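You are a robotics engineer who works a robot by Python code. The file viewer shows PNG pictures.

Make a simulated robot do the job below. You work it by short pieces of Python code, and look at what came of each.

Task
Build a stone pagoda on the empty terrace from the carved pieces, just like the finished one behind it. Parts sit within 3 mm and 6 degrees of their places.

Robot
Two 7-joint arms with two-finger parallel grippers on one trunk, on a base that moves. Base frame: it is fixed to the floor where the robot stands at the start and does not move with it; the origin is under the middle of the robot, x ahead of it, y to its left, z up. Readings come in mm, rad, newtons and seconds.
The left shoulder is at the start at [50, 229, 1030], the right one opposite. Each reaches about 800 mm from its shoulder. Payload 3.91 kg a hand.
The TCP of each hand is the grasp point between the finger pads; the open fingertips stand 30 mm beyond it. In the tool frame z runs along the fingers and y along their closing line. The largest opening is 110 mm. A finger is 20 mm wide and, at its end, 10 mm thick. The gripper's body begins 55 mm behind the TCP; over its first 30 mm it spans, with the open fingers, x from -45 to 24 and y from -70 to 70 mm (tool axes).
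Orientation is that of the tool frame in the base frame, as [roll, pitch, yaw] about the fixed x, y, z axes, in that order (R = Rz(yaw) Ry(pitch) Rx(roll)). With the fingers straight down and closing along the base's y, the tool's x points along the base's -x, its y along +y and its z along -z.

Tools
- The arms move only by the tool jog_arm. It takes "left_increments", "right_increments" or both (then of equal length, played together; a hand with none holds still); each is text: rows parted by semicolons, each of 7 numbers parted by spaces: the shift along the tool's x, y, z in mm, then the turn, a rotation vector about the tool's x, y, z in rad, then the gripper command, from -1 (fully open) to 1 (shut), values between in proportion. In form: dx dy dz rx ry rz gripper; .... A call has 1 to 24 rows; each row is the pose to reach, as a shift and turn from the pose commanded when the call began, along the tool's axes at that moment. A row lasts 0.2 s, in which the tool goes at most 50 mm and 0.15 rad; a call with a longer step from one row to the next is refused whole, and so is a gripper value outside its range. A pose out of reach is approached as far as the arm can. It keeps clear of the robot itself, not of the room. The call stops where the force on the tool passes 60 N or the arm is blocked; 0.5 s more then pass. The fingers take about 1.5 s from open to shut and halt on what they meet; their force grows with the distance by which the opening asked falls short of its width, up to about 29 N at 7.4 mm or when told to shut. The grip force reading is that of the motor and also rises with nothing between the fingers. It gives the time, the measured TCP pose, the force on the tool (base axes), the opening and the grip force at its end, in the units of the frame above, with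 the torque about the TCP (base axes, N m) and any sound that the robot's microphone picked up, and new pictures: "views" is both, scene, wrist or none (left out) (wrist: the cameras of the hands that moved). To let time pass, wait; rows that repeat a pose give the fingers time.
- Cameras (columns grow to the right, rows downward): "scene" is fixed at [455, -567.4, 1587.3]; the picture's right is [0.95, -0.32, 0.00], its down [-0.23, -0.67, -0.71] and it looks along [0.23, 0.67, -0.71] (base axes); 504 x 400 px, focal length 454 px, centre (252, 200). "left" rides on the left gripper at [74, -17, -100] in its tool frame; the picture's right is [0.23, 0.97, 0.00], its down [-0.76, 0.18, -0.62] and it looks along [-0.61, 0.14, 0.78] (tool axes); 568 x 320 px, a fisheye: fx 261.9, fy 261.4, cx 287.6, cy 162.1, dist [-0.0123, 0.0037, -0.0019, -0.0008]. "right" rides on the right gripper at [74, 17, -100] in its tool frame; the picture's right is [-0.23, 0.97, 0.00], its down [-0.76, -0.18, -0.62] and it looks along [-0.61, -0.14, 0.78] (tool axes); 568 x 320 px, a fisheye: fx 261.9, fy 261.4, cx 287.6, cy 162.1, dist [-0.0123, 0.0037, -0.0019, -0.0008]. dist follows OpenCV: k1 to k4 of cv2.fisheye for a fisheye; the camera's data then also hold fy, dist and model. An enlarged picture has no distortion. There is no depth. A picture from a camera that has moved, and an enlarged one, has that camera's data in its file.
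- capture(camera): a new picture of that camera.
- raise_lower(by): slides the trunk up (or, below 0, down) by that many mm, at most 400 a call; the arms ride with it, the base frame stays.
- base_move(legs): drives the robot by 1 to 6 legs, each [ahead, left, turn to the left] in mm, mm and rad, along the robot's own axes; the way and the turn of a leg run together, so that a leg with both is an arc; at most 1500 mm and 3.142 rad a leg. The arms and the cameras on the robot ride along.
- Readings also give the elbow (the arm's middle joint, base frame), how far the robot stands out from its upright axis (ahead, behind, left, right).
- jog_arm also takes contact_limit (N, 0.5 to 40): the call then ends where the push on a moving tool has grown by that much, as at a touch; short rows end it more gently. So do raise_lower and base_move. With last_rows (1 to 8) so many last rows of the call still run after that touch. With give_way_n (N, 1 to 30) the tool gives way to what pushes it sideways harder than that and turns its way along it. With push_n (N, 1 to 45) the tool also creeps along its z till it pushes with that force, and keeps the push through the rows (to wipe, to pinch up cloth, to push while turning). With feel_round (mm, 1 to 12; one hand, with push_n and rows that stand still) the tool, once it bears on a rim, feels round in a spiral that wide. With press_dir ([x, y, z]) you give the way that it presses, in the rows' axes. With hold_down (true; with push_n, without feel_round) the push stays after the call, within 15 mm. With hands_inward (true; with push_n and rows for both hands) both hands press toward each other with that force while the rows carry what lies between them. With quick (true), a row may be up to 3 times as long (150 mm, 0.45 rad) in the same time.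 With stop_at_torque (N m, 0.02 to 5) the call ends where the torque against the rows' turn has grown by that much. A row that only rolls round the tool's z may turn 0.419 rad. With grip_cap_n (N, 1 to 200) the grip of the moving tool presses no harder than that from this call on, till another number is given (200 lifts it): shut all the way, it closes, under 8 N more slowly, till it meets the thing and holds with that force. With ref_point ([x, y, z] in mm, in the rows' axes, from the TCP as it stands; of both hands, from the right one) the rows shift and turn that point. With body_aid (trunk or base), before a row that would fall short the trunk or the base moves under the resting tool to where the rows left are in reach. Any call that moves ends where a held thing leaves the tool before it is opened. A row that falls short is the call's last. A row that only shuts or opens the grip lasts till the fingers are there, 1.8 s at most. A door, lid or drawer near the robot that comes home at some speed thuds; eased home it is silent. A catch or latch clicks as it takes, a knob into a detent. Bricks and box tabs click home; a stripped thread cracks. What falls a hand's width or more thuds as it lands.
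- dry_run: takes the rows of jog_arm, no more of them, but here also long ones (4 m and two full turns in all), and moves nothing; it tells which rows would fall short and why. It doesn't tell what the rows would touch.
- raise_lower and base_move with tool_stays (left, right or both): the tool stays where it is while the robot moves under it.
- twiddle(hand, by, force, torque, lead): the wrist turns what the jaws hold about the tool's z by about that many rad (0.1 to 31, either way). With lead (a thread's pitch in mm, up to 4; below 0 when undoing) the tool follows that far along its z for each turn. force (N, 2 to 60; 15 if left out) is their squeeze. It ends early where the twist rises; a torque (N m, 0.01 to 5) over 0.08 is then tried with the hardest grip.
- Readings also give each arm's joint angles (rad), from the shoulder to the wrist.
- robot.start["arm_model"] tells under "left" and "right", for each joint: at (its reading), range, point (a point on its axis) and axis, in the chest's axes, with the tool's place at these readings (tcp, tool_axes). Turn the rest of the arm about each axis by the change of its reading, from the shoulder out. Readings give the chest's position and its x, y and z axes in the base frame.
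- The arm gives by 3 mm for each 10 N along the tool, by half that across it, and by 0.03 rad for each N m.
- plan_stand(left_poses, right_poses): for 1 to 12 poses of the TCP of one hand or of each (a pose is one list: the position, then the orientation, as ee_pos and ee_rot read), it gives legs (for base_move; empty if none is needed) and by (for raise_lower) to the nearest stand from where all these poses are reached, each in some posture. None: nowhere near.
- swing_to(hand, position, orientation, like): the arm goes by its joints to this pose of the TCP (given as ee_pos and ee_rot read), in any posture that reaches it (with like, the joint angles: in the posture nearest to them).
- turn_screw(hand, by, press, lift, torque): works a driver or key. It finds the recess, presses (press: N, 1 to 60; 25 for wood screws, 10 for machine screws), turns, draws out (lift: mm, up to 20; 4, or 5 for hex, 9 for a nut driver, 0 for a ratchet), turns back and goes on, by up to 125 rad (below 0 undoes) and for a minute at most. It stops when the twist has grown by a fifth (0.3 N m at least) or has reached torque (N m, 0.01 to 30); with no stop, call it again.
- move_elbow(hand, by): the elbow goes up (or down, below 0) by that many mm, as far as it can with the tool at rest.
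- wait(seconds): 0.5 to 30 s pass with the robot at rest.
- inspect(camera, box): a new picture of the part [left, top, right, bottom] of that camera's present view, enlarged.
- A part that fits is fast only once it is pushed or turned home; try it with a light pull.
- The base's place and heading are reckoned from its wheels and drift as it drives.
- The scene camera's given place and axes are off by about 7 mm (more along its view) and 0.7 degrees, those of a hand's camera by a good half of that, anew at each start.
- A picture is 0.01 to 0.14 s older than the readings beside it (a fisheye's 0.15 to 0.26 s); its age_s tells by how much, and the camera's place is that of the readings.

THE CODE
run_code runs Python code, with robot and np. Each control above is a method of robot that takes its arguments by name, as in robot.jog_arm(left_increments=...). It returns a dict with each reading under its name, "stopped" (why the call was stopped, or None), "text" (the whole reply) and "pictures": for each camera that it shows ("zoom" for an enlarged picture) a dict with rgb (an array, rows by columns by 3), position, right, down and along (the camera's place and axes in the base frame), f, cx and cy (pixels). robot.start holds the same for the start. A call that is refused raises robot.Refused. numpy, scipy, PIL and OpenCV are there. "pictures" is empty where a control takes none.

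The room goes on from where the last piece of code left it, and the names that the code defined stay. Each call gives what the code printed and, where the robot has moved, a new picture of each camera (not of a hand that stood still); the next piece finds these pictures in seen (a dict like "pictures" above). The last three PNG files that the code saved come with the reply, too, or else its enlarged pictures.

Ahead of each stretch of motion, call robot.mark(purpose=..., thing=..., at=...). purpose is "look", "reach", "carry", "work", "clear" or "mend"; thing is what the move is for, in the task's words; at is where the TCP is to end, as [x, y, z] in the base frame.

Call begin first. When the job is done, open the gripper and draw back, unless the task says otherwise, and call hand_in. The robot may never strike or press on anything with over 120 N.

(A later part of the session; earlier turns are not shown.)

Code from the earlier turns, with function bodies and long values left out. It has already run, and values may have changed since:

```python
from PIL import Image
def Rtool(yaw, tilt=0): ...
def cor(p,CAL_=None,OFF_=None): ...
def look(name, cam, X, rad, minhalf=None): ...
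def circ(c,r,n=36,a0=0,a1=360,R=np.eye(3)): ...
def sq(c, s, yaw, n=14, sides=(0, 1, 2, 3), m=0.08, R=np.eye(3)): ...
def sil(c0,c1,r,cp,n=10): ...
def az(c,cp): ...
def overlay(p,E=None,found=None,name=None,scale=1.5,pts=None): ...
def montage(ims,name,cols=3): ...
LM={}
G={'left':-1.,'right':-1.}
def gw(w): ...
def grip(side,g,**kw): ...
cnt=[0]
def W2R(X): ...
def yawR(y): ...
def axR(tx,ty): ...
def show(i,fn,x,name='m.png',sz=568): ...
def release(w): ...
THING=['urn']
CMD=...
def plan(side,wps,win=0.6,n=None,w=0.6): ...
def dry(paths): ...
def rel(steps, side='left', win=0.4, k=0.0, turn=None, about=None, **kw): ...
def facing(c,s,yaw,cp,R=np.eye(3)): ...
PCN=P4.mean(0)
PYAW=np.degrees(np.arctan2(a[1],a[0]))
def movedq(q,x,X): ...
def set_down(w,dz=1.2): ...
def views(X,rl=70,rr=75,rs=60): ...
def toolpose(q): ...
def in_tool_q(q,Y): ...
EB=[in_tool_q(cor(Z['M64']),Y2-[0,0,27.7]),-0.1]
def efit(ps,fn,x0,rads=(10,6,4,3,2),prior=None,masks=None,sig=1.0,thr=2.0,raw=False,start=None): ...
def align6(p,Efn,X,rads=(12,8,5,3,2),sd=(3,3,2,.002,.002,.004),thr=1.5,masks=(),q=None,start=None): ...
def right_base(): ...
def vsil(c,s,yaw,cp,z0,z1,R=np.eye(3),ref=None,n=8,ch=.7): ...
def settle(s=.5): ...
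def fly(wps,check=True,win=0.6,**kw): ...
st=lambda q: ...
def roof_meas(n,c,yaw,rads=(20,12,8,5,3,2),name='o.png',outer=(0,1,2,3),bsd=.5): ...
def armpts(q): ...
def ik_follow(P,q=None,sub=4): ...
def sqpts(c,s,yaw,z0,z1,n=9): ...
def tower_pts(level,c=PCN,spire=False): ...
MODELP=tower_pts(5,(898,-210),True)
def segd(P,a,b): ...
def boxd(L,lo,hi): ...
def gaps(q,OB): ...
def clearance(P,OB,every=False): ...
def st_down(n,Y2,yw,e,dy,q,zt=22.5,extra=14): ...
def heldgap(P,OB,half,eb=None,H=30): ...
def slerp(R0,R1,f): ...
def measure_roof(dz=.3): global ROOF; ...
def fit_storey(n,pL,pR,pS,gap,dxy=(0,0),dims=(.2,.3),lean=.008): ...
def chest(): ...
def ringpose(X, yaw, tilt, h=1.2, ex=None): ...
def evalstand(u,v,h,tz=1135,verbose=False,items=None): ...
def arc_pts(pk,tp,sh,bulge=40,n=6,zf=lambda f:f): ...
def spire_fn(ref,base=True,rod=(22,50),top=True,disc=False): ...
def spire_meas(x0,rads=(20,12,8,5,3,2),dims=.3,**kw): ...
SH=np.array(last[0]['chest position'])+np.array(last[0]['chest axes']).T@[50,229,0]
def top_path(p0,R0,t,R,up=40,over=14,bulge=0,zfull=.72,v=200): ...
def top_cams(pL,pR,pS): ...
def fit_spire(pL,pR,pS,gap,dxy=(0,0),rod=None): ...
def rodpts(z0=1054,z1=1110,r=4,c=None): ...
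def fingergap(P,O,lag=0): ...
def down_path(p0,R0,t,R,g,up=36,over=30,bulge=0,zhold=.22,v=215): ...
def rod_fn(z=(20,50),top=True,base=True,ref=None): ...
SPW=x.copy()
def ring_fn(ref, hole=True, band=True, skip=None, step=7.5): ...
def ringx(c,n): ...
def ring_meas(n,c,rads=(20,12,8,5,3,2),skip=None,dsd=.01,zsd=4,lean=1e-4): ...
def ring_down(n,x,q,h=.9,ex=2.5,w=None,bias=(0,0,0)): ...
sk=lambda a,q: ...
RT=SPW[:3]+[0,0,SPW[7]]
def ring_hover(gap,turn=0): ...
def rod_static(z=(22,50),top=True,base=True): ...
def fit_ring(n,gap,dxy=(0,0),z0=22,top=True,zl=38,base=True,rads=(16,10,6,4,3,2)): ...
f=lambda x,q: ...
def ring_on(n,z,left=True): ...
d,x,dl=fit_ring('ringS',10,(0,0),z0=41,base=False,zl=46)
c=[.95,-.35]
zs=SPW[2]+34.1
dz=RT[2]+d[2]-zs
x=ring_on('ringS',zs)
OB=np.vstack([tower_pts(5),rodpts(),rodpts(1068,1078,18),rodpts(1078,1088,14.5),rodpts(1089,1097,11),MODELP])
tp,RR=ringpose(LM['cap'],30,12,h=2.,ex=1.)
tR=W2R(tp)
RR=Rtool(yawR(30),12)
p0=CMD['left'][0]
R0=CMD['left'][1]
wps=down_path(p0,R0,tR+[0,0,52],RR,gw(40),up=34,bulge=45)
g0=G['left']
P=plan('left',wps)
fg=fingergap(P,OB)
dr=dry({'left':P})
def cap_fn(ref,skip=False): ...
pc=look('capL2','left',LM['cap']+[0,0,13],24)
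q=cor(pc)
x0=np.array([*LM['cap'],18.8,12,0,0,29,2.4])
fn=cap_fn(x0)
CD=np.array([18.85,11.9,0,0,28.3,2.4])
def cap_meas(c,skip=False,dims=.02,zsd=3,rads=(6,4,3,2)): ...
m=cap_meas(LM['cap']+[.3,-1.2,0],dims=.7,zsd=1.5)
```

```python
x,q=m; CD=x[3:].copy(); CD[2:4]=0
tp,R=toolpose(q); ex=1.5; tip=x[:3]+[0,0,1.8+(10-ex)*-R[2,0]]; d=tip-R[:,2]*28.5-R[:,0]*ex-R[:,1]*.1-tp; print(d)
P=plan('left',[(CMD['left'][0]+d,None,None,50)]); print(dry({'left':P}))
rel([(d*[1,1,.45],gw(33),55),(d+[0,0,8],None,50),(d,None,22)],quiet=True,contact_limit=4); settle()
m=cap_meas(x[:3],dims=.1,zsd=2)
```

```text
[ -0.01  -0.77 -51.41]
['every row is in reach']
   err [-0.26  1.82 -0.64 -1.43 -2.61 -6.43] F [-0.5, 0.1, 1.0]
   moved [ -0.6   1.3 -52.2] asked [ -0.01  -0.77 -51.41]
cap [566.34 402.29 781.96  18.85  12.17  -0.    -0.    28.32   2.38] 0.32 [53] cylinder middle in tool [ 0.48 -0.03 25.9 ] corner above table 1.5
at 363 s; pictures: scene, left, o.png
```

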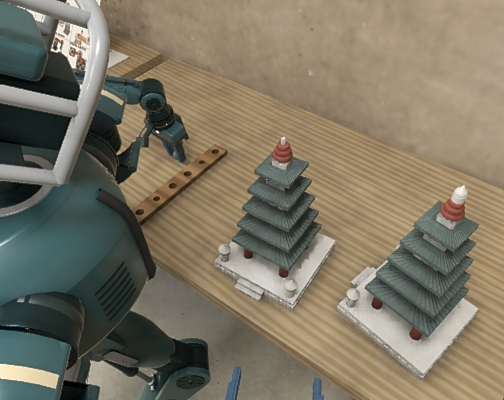

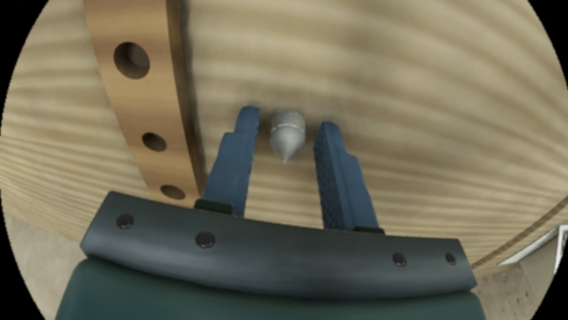

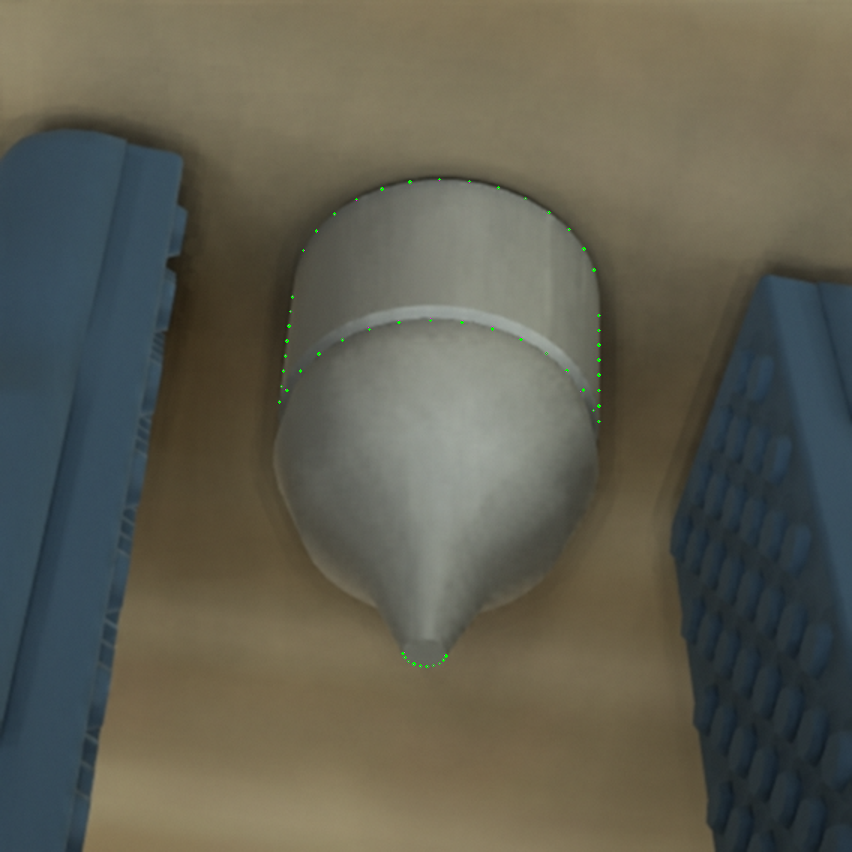

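```python
x,q=m; EB[:]=[in_tool_q(q,x[:3]),0]; print(EB)
r=grip('left',1.); settle(); assert abs(r['left_gripper_width']-18.8)<3.6
pR=look('spR2','right',RT+[0,0,-30],46); pS=look('spS2','scene',RT+[0,0,-24],40)
qR,qS=top_cams(None,pR,pS); fn=rod_fn(z=(47,52.5)); x0=SPW.copy()
y,i=efit([qR,qS],fn,x0,rads=(6,4,3,2),prior=[1,1,.05,1,.05,.05,.05,.05,.05,.002,.002],raw=True,thr=1.2); print('spire now',y[:3]-SPW[:3],y[3]-PYAW,np.degrees(y[9:]),i['med'],i['n']); show(i,fn,y,name='r.png',sz=700)
SPW=y.copy(); RT=SPW[:3]+axR(*SPW[9:])[:,2]*SPW[7]
t,R=ring_hover(10,0); t=t+[2.8,-1.7,0]; p0=CMD['left'][0]; R0=CMD['left'][1]
wps=top_path(p0,R0,t,R,over=14,bulge=45); P=plan('left',wps); clearance(P,OB); hg=heldgap(P,OB,22,H=28); print(hg); assert hg.min()>7
robot.mark(purpose='carry',thing=THING[0],at=(t-[0,0,21]).tolist())
fly(wps)
pL,pR,pS=views(RT+[0,0,6],32,30,32)
montage([Image.fromarray(p['rgb']).resize((660,660*p['rgb'].shape[0]//p['rgb'].shape[1]),Image.LANCZOS) for p in(pL,pR,pS)],'m.png')
```

```text
[array([ 1.73, -0.02, 31.76]), 0]
left t 363.3 pos [567.  399.2 812.8] yaw 29.42 z [0.1844, 0.1033, -0.9774] F [-0.4, 0.0, 0.6] T [0.0, 0.01, -0.01] w 17.7 gf 28.9
   q [1.623, 2.374, -2.056, 2.082, 1.176, -1.025, 0.606] elbow [252.3, 367.1, 1110.0] chest [287.3, -113.7, 1131.6]
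  align6 right [ 0.37 -0.08  1.5 ] [0.01 0.03 0.02] med 0.20 171 / 172
  align6 right [-0.22 -0.05  0.15] [-0. -0.  0.] med 0.31 64 / 64
spire now [ 0.1  -0.06 -0.02] 0.4929985885117034 [0.36 0.13] 0.51 [28, 92]
least gaps upper/fore/wrist/body/cam/fingers [209. 166.  79.  94. 104.  39.] rows [21 21 21 21 14 21] end elbow [ 634.  259. 1244.] q [ 2.11  0.86 -1.49  2.01  1.91 -1.93  1.96] short 0.0
[278. 278. 275. 266. 251. 237. 227. 220. 213. 197. 179. 160. 142. 122. 108.  98.  68.  36.  20.  15.  10.   9.]
22 rows; every row is in reach
left t 368.5 pos [ 700.    -5.6 1150.4] yaw 29.52 z [0.1813, 0.1009, -0.9782] F [0.4, -0.5, -0.4] T [0.03, -0.02, -0.02] w 17.7 gf 29.0
   q [2.279, 0.867, -1.693, 2.028, 1.967, -1.819, 1.927] elbow [615.8, 264.9, 1272.4] chest [287.6, -113.3, 1133.7]
   err [-3.19 -0.17  0.26 -1.57 -0.39 -4.22] F [0.4, -0.5, -0.4]
at 369 s; pictures: scene, left, r.png, m.png
```

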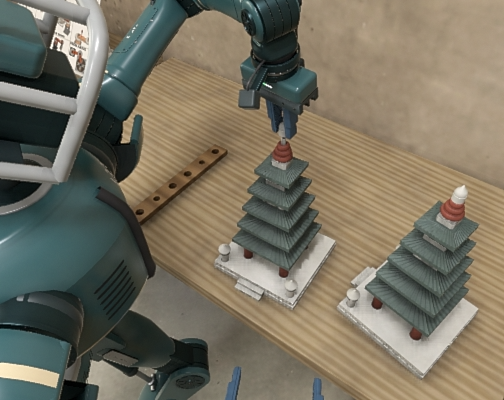

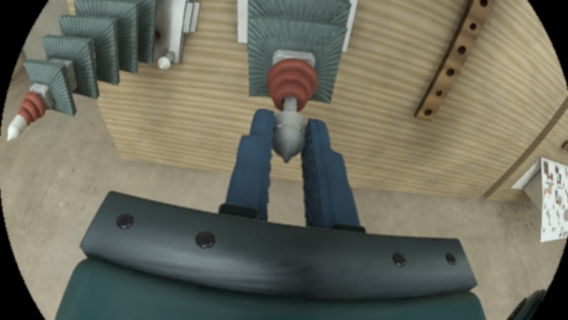

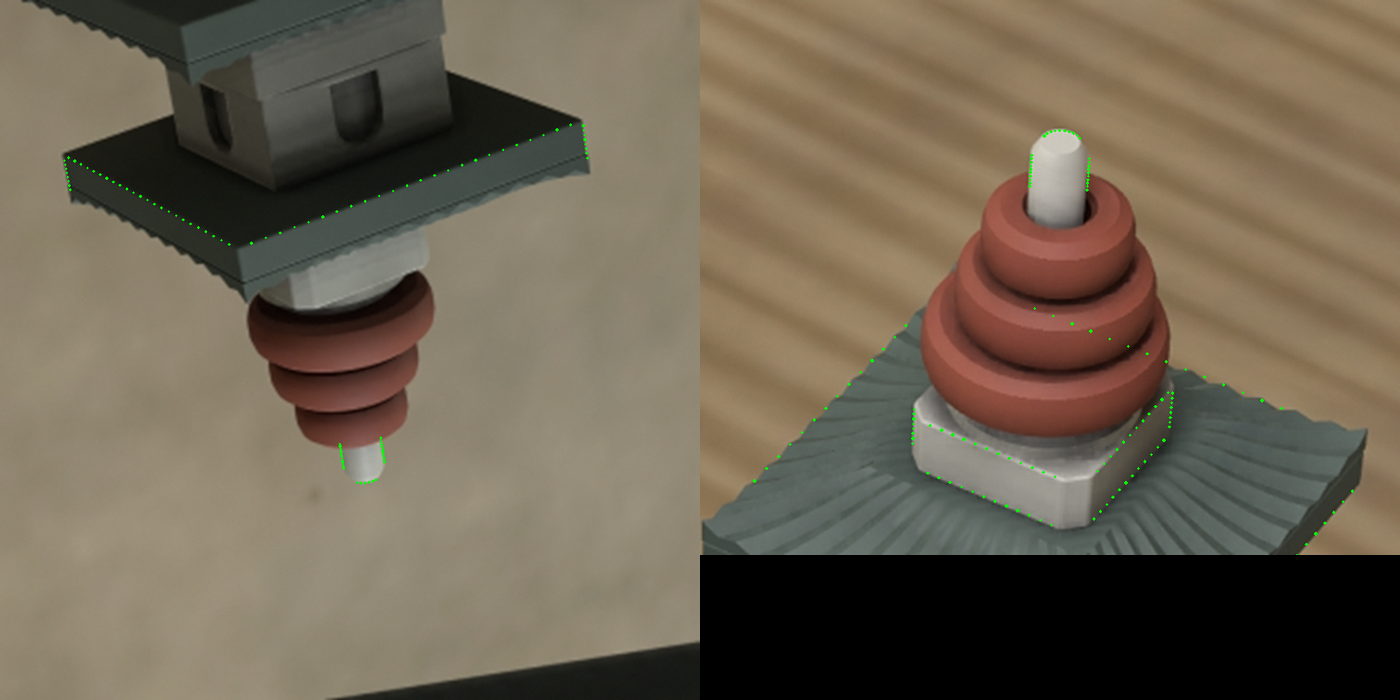

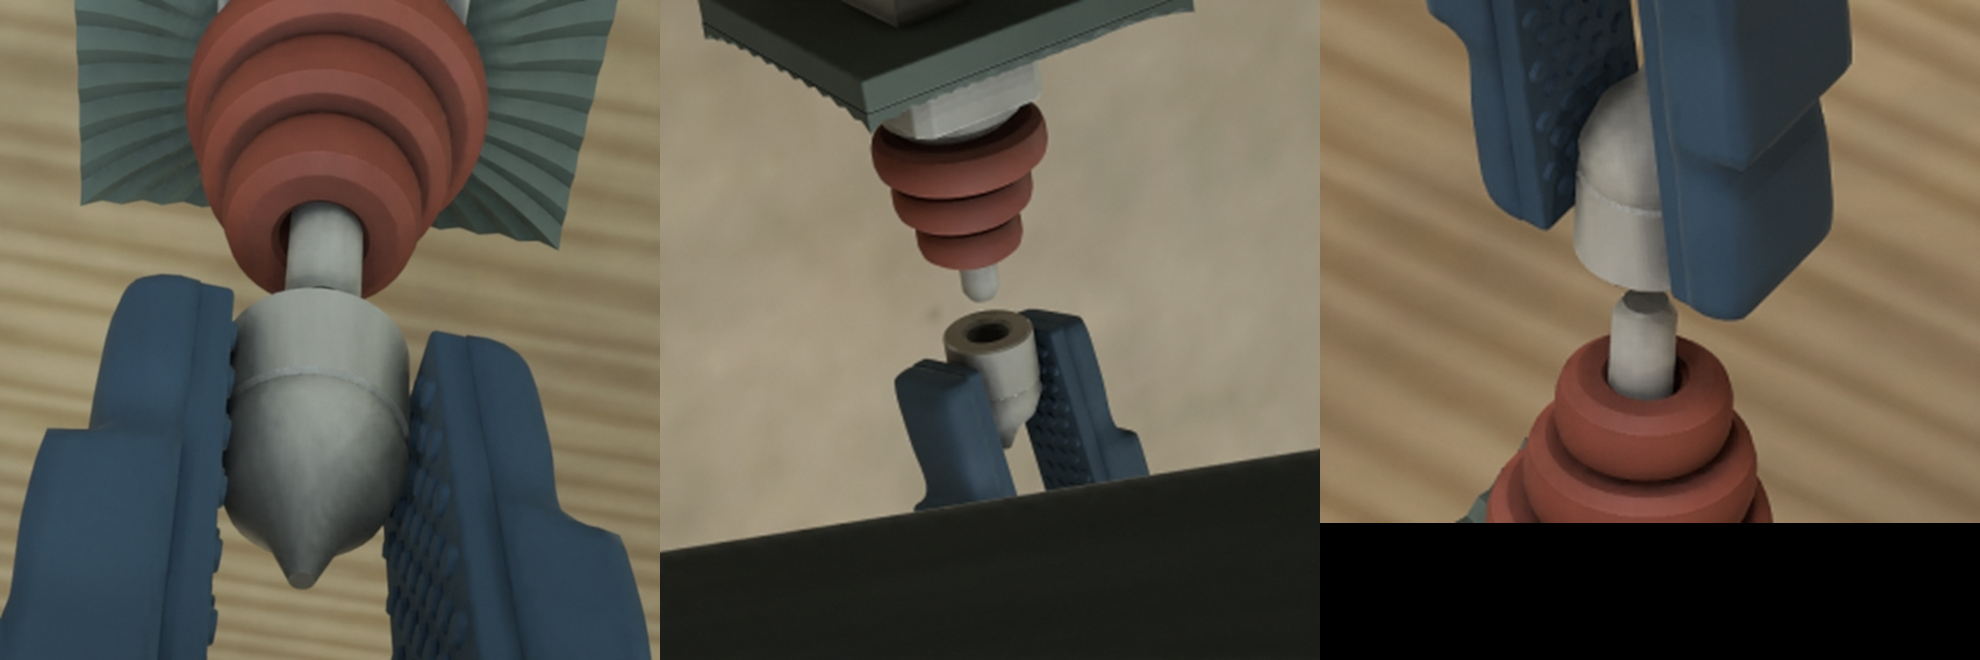

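```python
def fit_cap(gap,dxy=(0,0),rod=True):
    X=RT+[0,0,gap*.5]; cnt[0]+=1; k=cnt[0]; pL=look('L%d'%k,'left',X+[0,0,3],26); pR=look('R%d'%k,'right',X+[0,0,3],22); pS=look('S%d'%k,'scene',X+[0,0,3],24)
    ax=axR(*SPW[9:])[:,2]; qB=right_base(); qR=movedq(cor(pR),qB['x6'],qB['X6']); qS=cor(pS)
    def st(q):
        cp=q['position']; a=az(RT,cp); E=[sil(RT-ax*(6 if q['cam']=='right' else 9),RT-ax*2.5,SPW[6]/2,cp,8)]
        if q['cam']=='right': E.append(circ(RT,SPW[8]/2,6,a-50,a+50))
        return np.vstack(E)
    if rod:
        qR=align6(pR,st,RT,rads=(10,6,4,3),sd=(.4,.4,.3,1e-5,1e-5,1e-5),thr=1,q=qR); qS=align6(pS,st,RT,rads=(6,4,3),sd=(.2,.2,.01,1e-5,1e-5,1e-5),thr=1)
    x0=np.r_[RT+[*dxy,gap],18.85,9.05,0,0]
    def fn(x,q):
        c=x[:3]; cp=q['position']; a=az(x0[:3],cp); R=axR(x[5],x[6]); ax=R[:,2]; r=x[3]/2; S=sil(c+ax*1.5,c+ax*9,r,cp,8)
        if q['cam']=='right': return np.vstack([circ(c,r,30,R=R),circ(c+ax*.9,x[4]/2,16,R=R),S[:8] if (S[0,0]<S[8,0]) else S[8:]]) if rod else np.vstack([circ(c,r,10,a-70,a+10,R=R),S[:8] if (S[0,0]<S[8,0]) else S[8:]])
        if q['cam']=='scene': return np.vstack([circ(c,r,14,a-85,a+15,R=R),S[:8] if (S[0,0]<S[8,0]) else S[8:]])
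        return np.vstack([circ(c,r,14,a-60,a+60,R=R),circ(c+ax*CD[4],CD[5]/2,10,a+90,a+270,R=R)])
    x,i=efit([qR,qS],fn,x0,rads=(30,20,12,8,5,3,2),prior=[4,4,4,.05,.4,.008,.008],raw=True,thr=1); d=x[:3]-RT; print('cap-rod top',d,x[3:5],'lean',np.degrees(x[5:]),i['med'],i['n'])
    q=cor(pL); tp,R=toolpose(q); cb=tp+R@EB[0]; print('  by readings',cb-RT); q=movedq(q,np.r_[x[:3]-cb,0,0,0],cb)
    q=align6(pL,lambda q: fn(x,q),x[:3],rads=(16,10,6,4,3),sd=(1,1,.3,1e-5,1e-5,1e-5),thr=1,q=q); dl=d
    if rod: qL=align6(pL,st,x[:3],rads=(16,10,6,4,3),sd=(1,1,.01,1e-5,1e-5,1e-5),thr=1,q=q); dl=d+qL['x6'][:3]; print('  hand camera',dl)
    else: qL=q
    ims=[]
    for qq,xx in((qL,np.r_[RT+dl,x[3:]]),(qR,x),(qS,x)):
        im=overlay(qq,np.vstack([fn(xx,qq),st(qq)]) if rod else fn(xx,qq)); ims.append(im.resize((660,660*im.height//im.width),Image.LANCZOS))
    montage(ims,'m.png'); return d,x,dl
d,x,dl=fit_cap(9.5,(-.5,-.5))
```

```text
align6 right [ 0.38 -0.14  1.49] [0.01 0.03 0.01] med 0.21 171 / 172
  align6 right [-0.18  0.13 -0.07] [ 0.  0. -0.] med 0.46 18 / 22
  align6 scene [ 0.12 -0.06 -0.  ] [-0. -0.  0.] med 0.48 16 / 16
cap-rod top [0.32 0.2  8.41] [18.85  9.06] lean [0.14 0.07] 0.32 [50, 22]
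  by readings [-0.22 -1.76 10.1 ]
  align6 left [-0.02 -0.08  0.07] [-0.  0.  0.] med 0.15 24 / 24
  align6 left [-0.39 -0.77  0.  ] [-0.  0.  0.] med 0.16 16 / 16
  hand camera [-0.07 -0.57  8.41]
at 369 s; pictures: m.png
```

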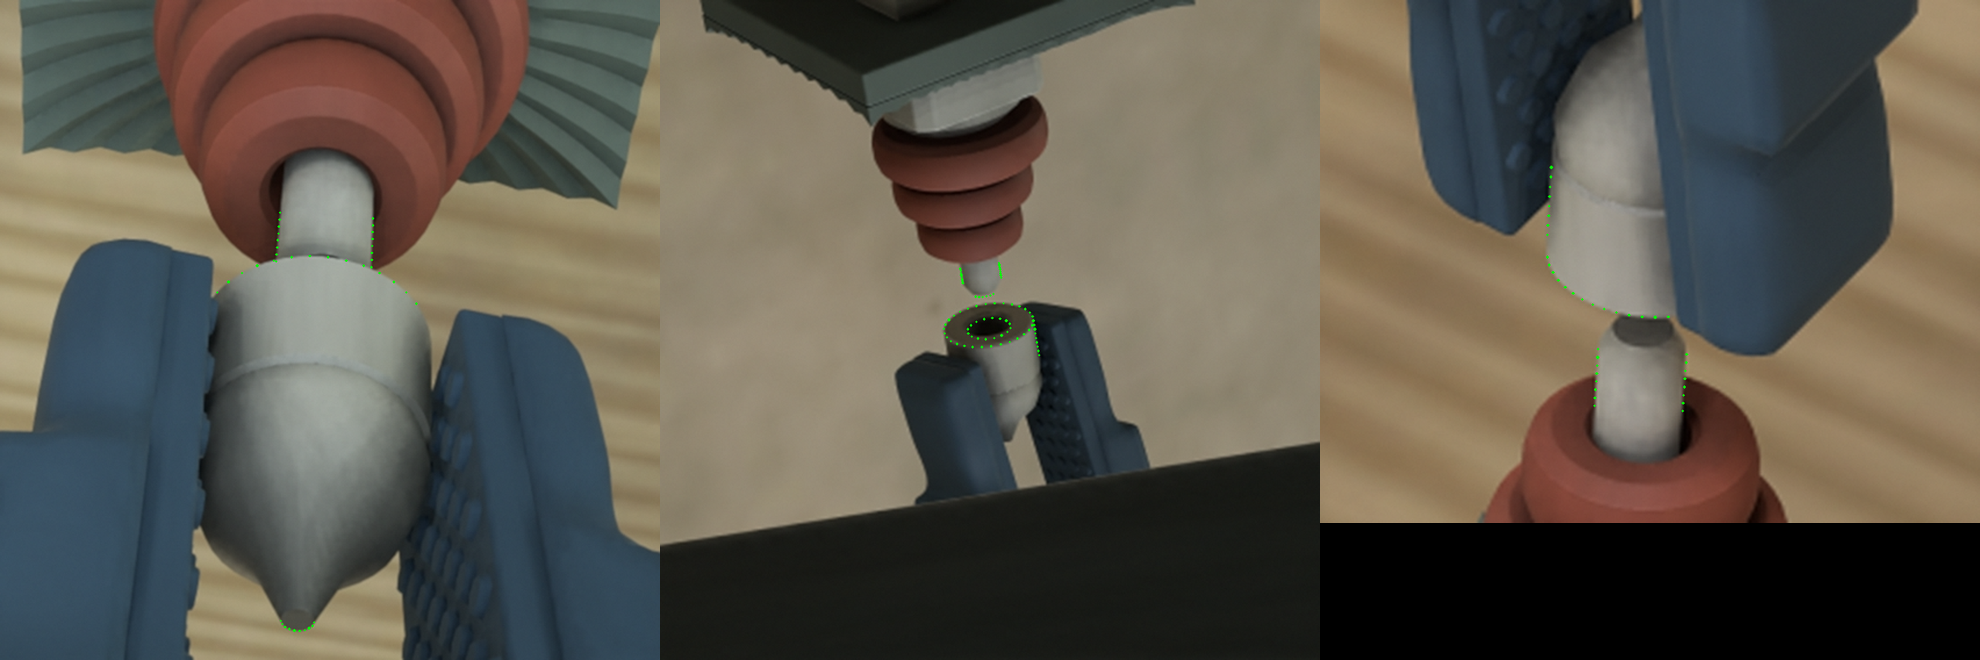

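```python
c=[-.3,-.1]; zs=SPW[2]+44.0; dz=RT[2]+d[2]-zs; print(dz)
r=rel([([*c,-(d[2]-1)],None,14),([*c,-(d[2]+4)],None,8),([*c,-(dz-3)],None,13),([*c,-(dz+.6)],None,7)],contact_limit=3); settle()
d,x,dl=fit_cap(zs-RT[2],(0,0),rod=False); print(x[2]-SPW[2])
```

```text
19.426461916697463
left t 371.6 pos [ 700.4   -4.7 1131. ] yaw 29.50 z [0.1823, 0.0992, -0.9782] F [-0.1, -0.4, 0.2] T [0.01, 0.0, -0.04] w 17.7 gf 29.3
   q [2.246, 0.883, -1.709, 2.068, 1.932, -1.785, 1.943] elbow [615.7, 268.8, 1263.9] chest [287.6, -113.3, 1133.7]
   err [-2.49  0.83  0.89 -3.27 -1.36 -4.63] F [-0.1, -0.4, 0.2]
   moved [  0.1   0.7 -19.5] asked [ -0.3   -0.1  -20.03]
  align6 right [ 0.34 -0.1   1.5 ] [0.02 0.03 0.02] med 0.21 171 / 172
cap-rod top [  0.75   0.36 -10.57] [18.85  9.05] lean [-0.    0.06] 0.27 [18, 22]
  by readings [ 0.78 -1.71 -9.57]
  align6 left [-0.06 -0.02  0.13] [-0. -0.  0.] med 0.10 24 / 24
44.44147923441392
at 372 s; pictures: scene, left, m.png
```

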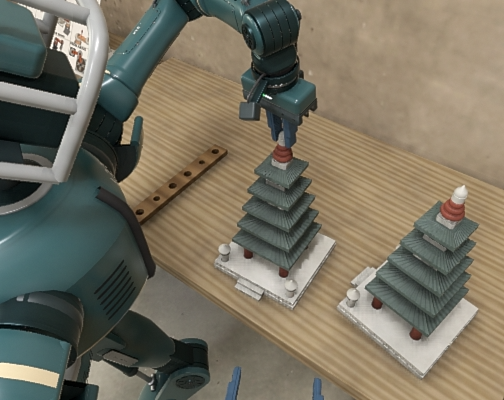

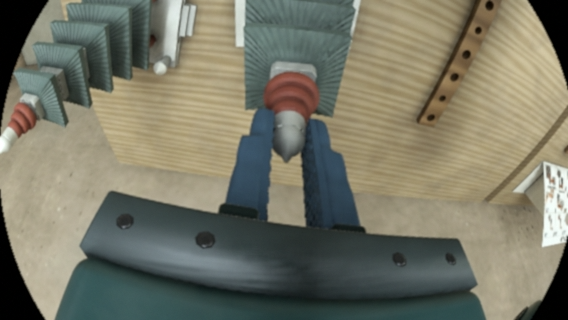

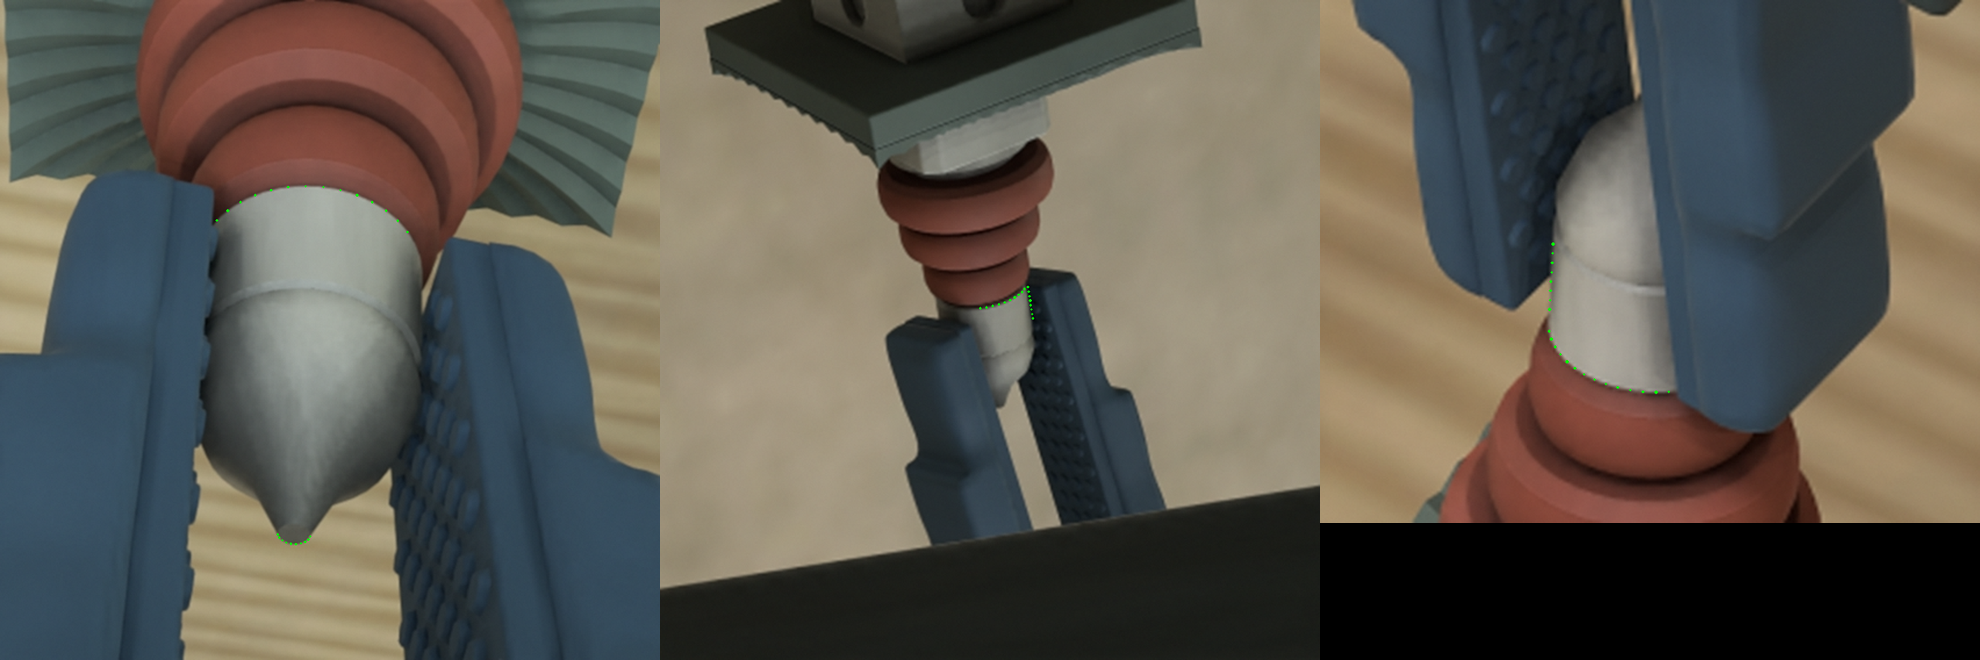

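```python
OB=np.vstack([OB,rodpts(1098,1118,9.5),rodpts(1118,1127,3)])
p0=CMD['left'][0]-[0,0,.5]; R0=CMD['left'][1]; tE=np.array([660,320,1040.]); RE=Rtool(20,12)
A=arc_pts(p0+[0,0,44],tE,SH,25,4,lambda f:max(0,(f-.3)/.7))
wps=[(p0+[0,0,42],None,gw(60),100)]+[(p,slerp(R0,RE,f),-1.,190) for p,f in A]+[(tE,RE,-1.,150)]
g0=G['left']; G['left']=gw(40); P=plan('left',wps); G['left']=g0
clearance(P[3:],OB); fg=fingergap(P,OB); print(fg); dr=dry({'left':P}); print(dr); assert fg.min()>5 and 'every row' in dr[0]
set_down(40,.5)
robot.mark(purpose='clear',thing='cap',at=tE.tolist())
fly(wps)
a=look('finS','scene',PCN+[0,0,150],200); b=look('finM','scene',[898,-210,952],200); c=look('finR','right',PCN+[0,0,150],200)
montage([Image.fromarray(p['rgb']).resize((760,760*p['rgb'].shape[0]//p['rgb'].shape[1]),Image.LANCZOS) for p in(a,b)],'m.png'); Image.fromarray(c['rgb']).rotate(180).save('r.png')
```

```text
least gaps upper/fore/wrist/body/cam/fingers [222. 175.  80.  92. 102.  39.] rows [0 0 0 3 4 0] end elbow [ 390.  396. 1058.] q [ 2.27  2.01 -1.69  2.16  1.45 -2.01  0.71] short 0.0
[  9.  11.  18.  26.  34.  50.  67.  85.  95. 103. 118. 136. 150. 166. 180. 188. 190.]
['every row is in reach']
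left t 373.0 pos [ 700.6   -5.3 1129.5] yaw 29.50 z [0.184, 0.1001, -0.9778] F [-0.7, 0.7, -0.5] T [0.01, -0.02, 0.0] w 39.7 gf 0.2
   q [2.244, 0.883, -1.709, 2.072, 1.929, -1.784, 1.944] elbow [615.7, 268.8, 1263.9] chest [287.6, -113.3, 1133.7]
   err [-2.29  0.23 -0.11 -2.28 -3.09 -4.64] F [-0.7, 0.7, -0.5]
17 rows; every row is in reach
left t 376.8 pos [ 660.   322.  1039.9] yaw 19.58 z [0.1944, 0.0697, -0.9784] F [-0.2, -0.5, 0.4] T [0.0, 0.0, 0.01] w 108.1 gf 0.0
   q [2.08, 2.011, -1.566, 2.152, 1.499, -1.925, 0.71] elbow [376.6, 398.9, 1075.5] chest [288.0, -114.5, 1133.2]
   err [-0.    2.   -0.1   0.06  1.55 -7.35] F [-0.2, -0.5, 0.4]
at 377 s; pictures: scene, left, m.png, r.png
```

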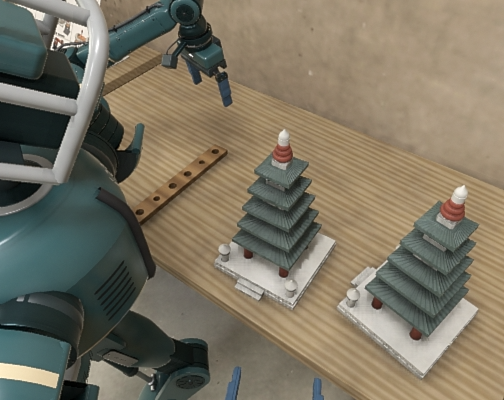

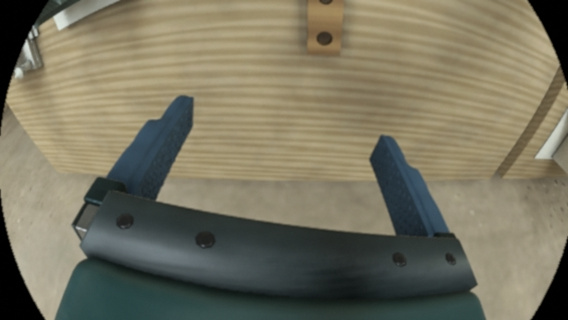

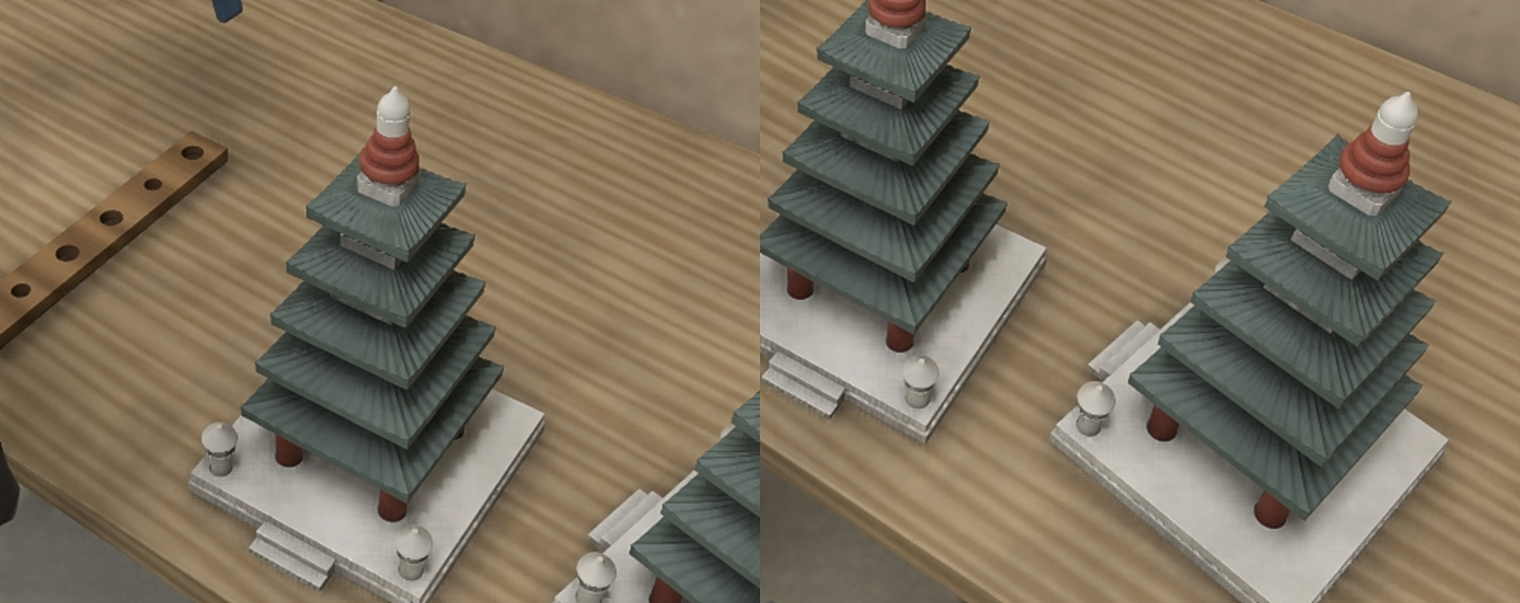

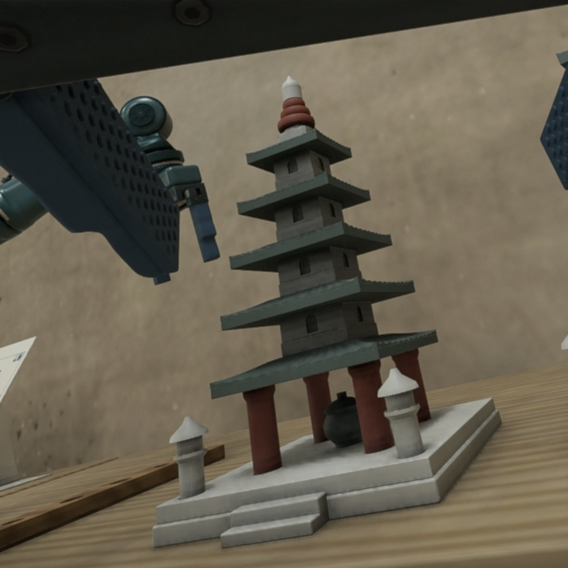

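```python
qB=right_base()
for k,s in enumerate((135.7,119.7,103.7,87.7,71.7)):
    c=np.array([PCN[0],PCN[1],856.5+45*k]); pR=look('fR%d'%k,'right',c,s*.75); pS=look('fS%d'%k,'scene',c,s*.72); qR=movedq(cor(pR),qB['x6'],qB['X6']); qS=cor(pS)
    x0=[*c,PYAW,0,0,s]
    def fn(x,q):
        R=axR(x[4],x[5]); f=facing(c,s,PYAW,q['position']); return np.vstack([sq(x[:3],x[6],x[3],24,f,m=.04,R=R),vsil(x[:3],x[6],x[3],q['position'],1.2,7,R=R,ref=(c,s,PYAW),ch=.4)])
    x,i=efit([qR,qS],fn,x0,rads=(8,5,3,2),prior=[2,2,1,1,.003,.003,.15],raw=True,thr=1.2); print('roof',k+1,x[:3]-c,'yaw %.2f'%(x[3]-PYAW),'lean',np.degrees(x[4:6]),i['med'],i['n'])
for n,h in(('ringL',14.1),('ringM',24.1),('ringS',34.1)): x=ring_on(n,SPW[2]+h,left=False); print('   ',n,'off the axis',x[:2]-PCN[:2])
pR=look('fRc','right',RT+[0,0,-10],40); pS=look('fSc','scene',RT+[0,0,-10],40); qR,qS=top_cams(None,pR,pS)
x0=np.r_[RT[:2],SPW[2]+44,0,0]
def fn(x,q):
    R=axR(x[3],x[4]); ax=R[:,2]; cp=q['position']; a=az(x0[:3],cp); c=x[:3]
    return np.vstack([sil(c+ax*2,c+ax*9,9.42,cp,8),circ(c,9.42,10,a-60,a+60,R=R),circ(c+ax*28.3,1.2,4,*((a-50,a+50) if q['cam']=='right' else (a+130,a+230)),R=R)])
x,i=efit([qR,qS],fn,x0,rads=(8,5,3,2),prior=[2,2,1,.02,.02],raw=True,thr=1); print('cap',x[:2]-PCN[:2],'height over spire foot %.2f'%(x[2]-SPW[2]),'lean',np.degrees(x[3:]),i['med'],i['n']); show(i,fn,x,sz=700)
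a=look('cmpA','right',PCN+[0,0,150],190); b=look('cmpB','right',[898,-210,935],190)
montage([Image.fromarray(p['rgb']).rotate(180).resize((800,800*p['rgb'].shape[0]//p['rgb'].shape[1]),Image.LANCZOS) for p in(a,b)],'r.png')
Image.fromarray(robot.capture(camera='scene')['pictures']['scene']['rgb']).resize((1260,1000),Image.LANCZOS).save('s.png')
```

```text
align6 right [0.32 0.01 1.55] [0.01 0.02 0.02] med 0.19 170 / 172
roof 1 [-0.4   0.05  0.05] yaw -0.54 lean [0.03 0.02] 0.13 [64, 63]
roof 2 [-0.55 -0.9   0.05] yaw -0.54 lean [ 0.12 -0.03] 0.19 [64, 64]
roof 3 [-0.59 -0.08 -0.01] yaw -0.04 lean [ 0.04 -0.01] 0.16 [64, 64]
roof 4 [-1.03  0.31 -0.12] yaw -0.10 lean [0.01 0.02] 0.19 [64, 60]
roof 5 [ 0.22  0.13 -0.28] yaw -0.10 lean [-0.05 -0.05] 0.16 [64, 64]
  align6 right [ 0.28 -0.05  1.56] [0.01 0.02 0.02] med 0.18 170 / 172
  align6 right [-0.21 -0.05  0.14] [-0. -0.  0.] med 0.34 64 / 64
ring - spire foot [ 0.36  0.43 14.24] lean [-0.34 -0.22] 0.22 [67, 67]
    ringL off the axis [ 0.2 -0.6]
  align6 right [0.31 0.01 1.56] [0.01 0.02 0.02] med 0.19 170 / 172
  align6 right [-0.23 -0.02  0.18] [-0. -0.  0.] med 0.29 64 / 64
ring - spire foot [ 1.12  0.43 23.87] lean [-0.26 -0.39] 0.39 [56, 65]
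    ringM off the axis [ 0.95 -0.6 ]
  align6 right [ 0.3  -0.02  1.56] [0.01 0.02 0.02] med 0.18 170 / 172
  align6 right [-0.22 -0.02  0.16] [-0. -0.  0.] med 0.29 64 / 64
ring - spire foot [ 0.77 -0.69 34.47] lean [-0.36  0.18] 0.56 [60, 61]
    ringS off the axis [ 0.6  -1.72]
  align6 right [ 0.3  -0.02  1.56] [0.01 0.02 0.03] med 0.19 169 / 172
  align6 right [-0.23 -0.08  0.16] [-0. -0.  0.] med 0.33 64 / 64
cap [ 0.85 -0.91] height over spire foot 44.50 lean [0.   0.21] 0.42 [30, 30]
at 377 s; pictures: m.png, r.png, s.png
```

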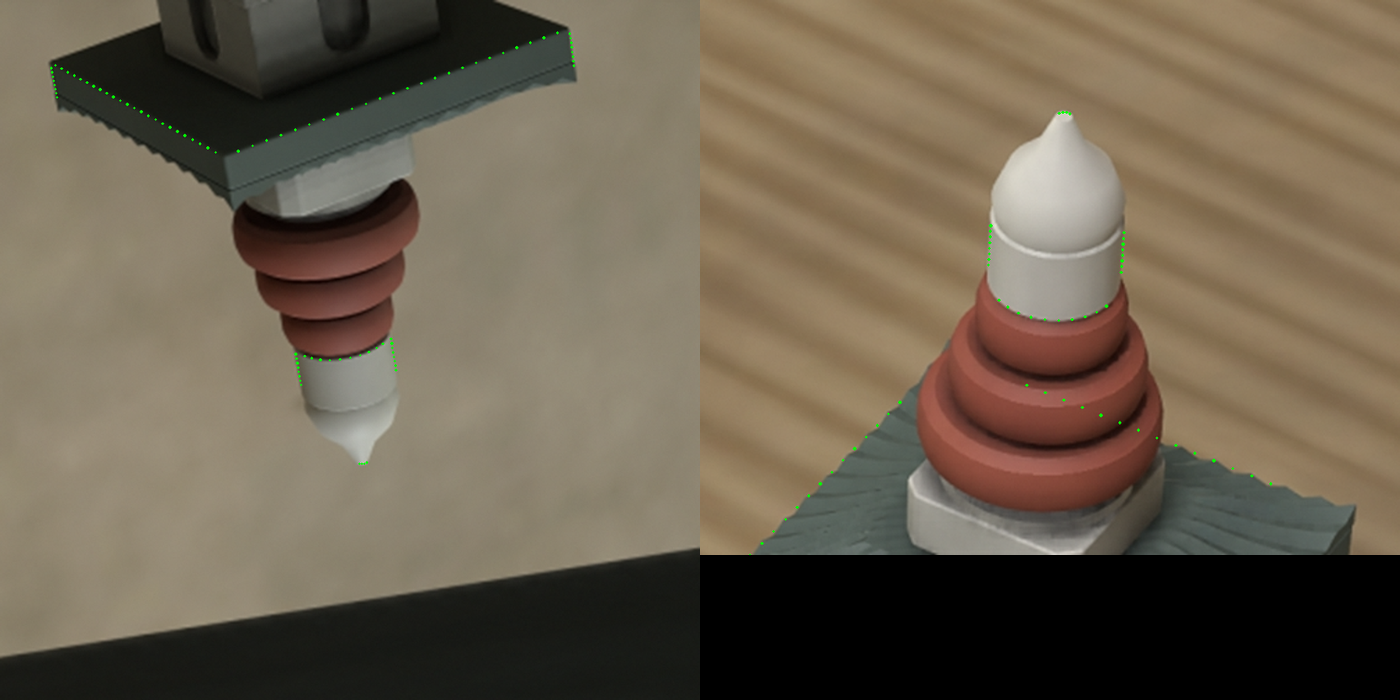

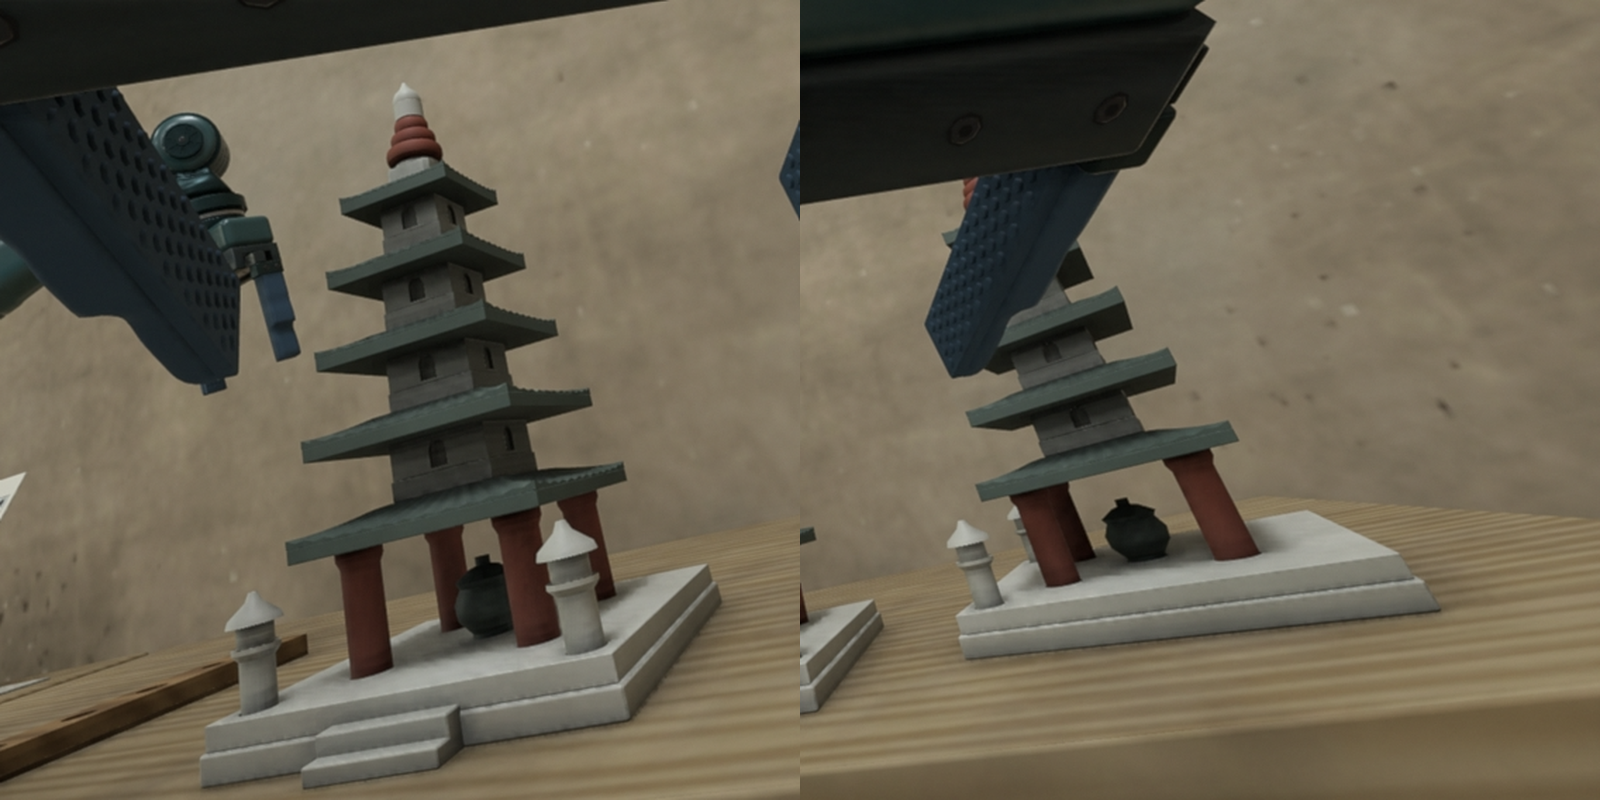

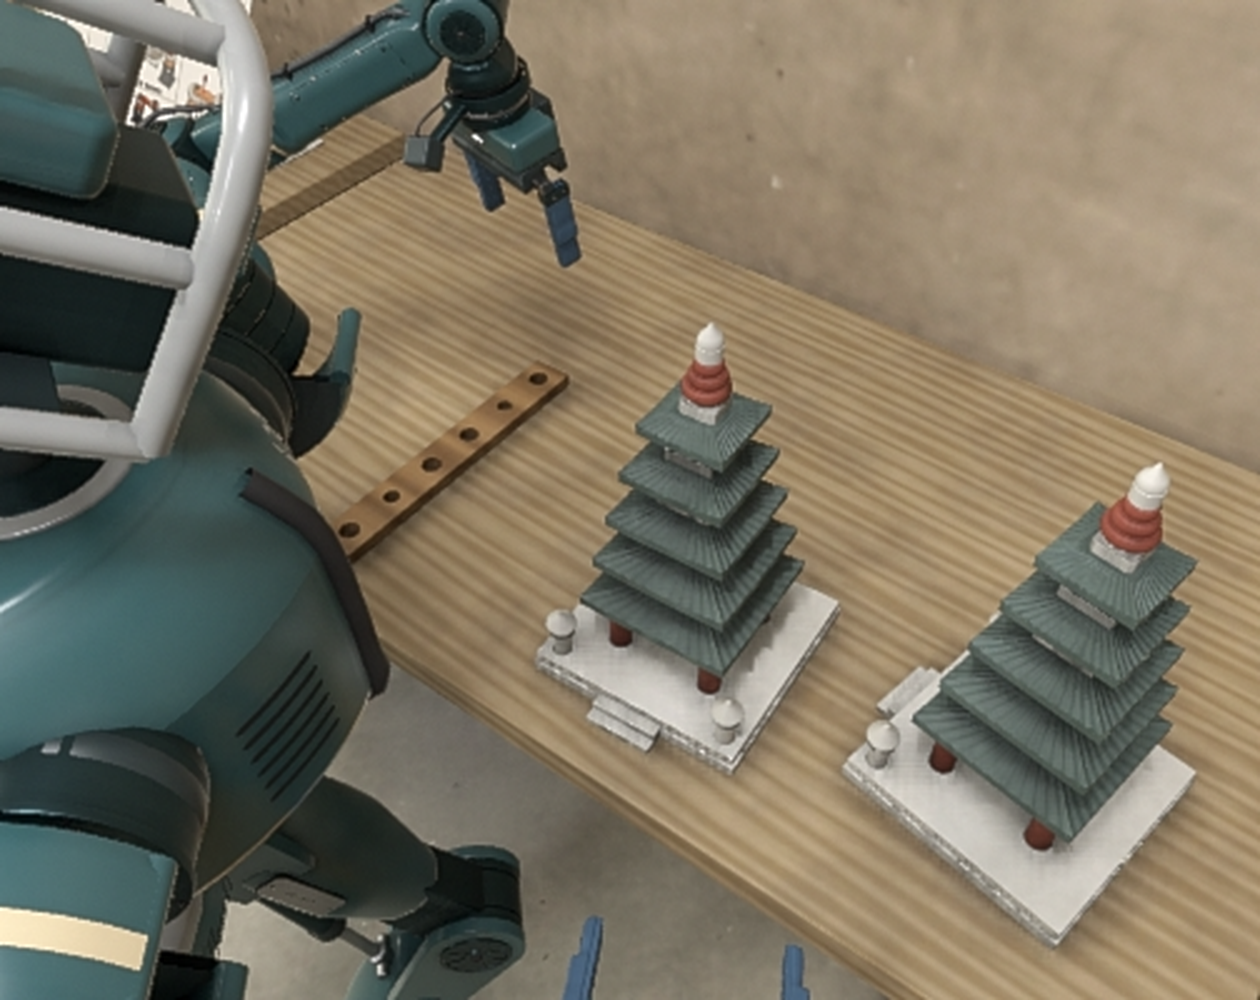

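Request:
hand_in()

```text
Handed in.
```

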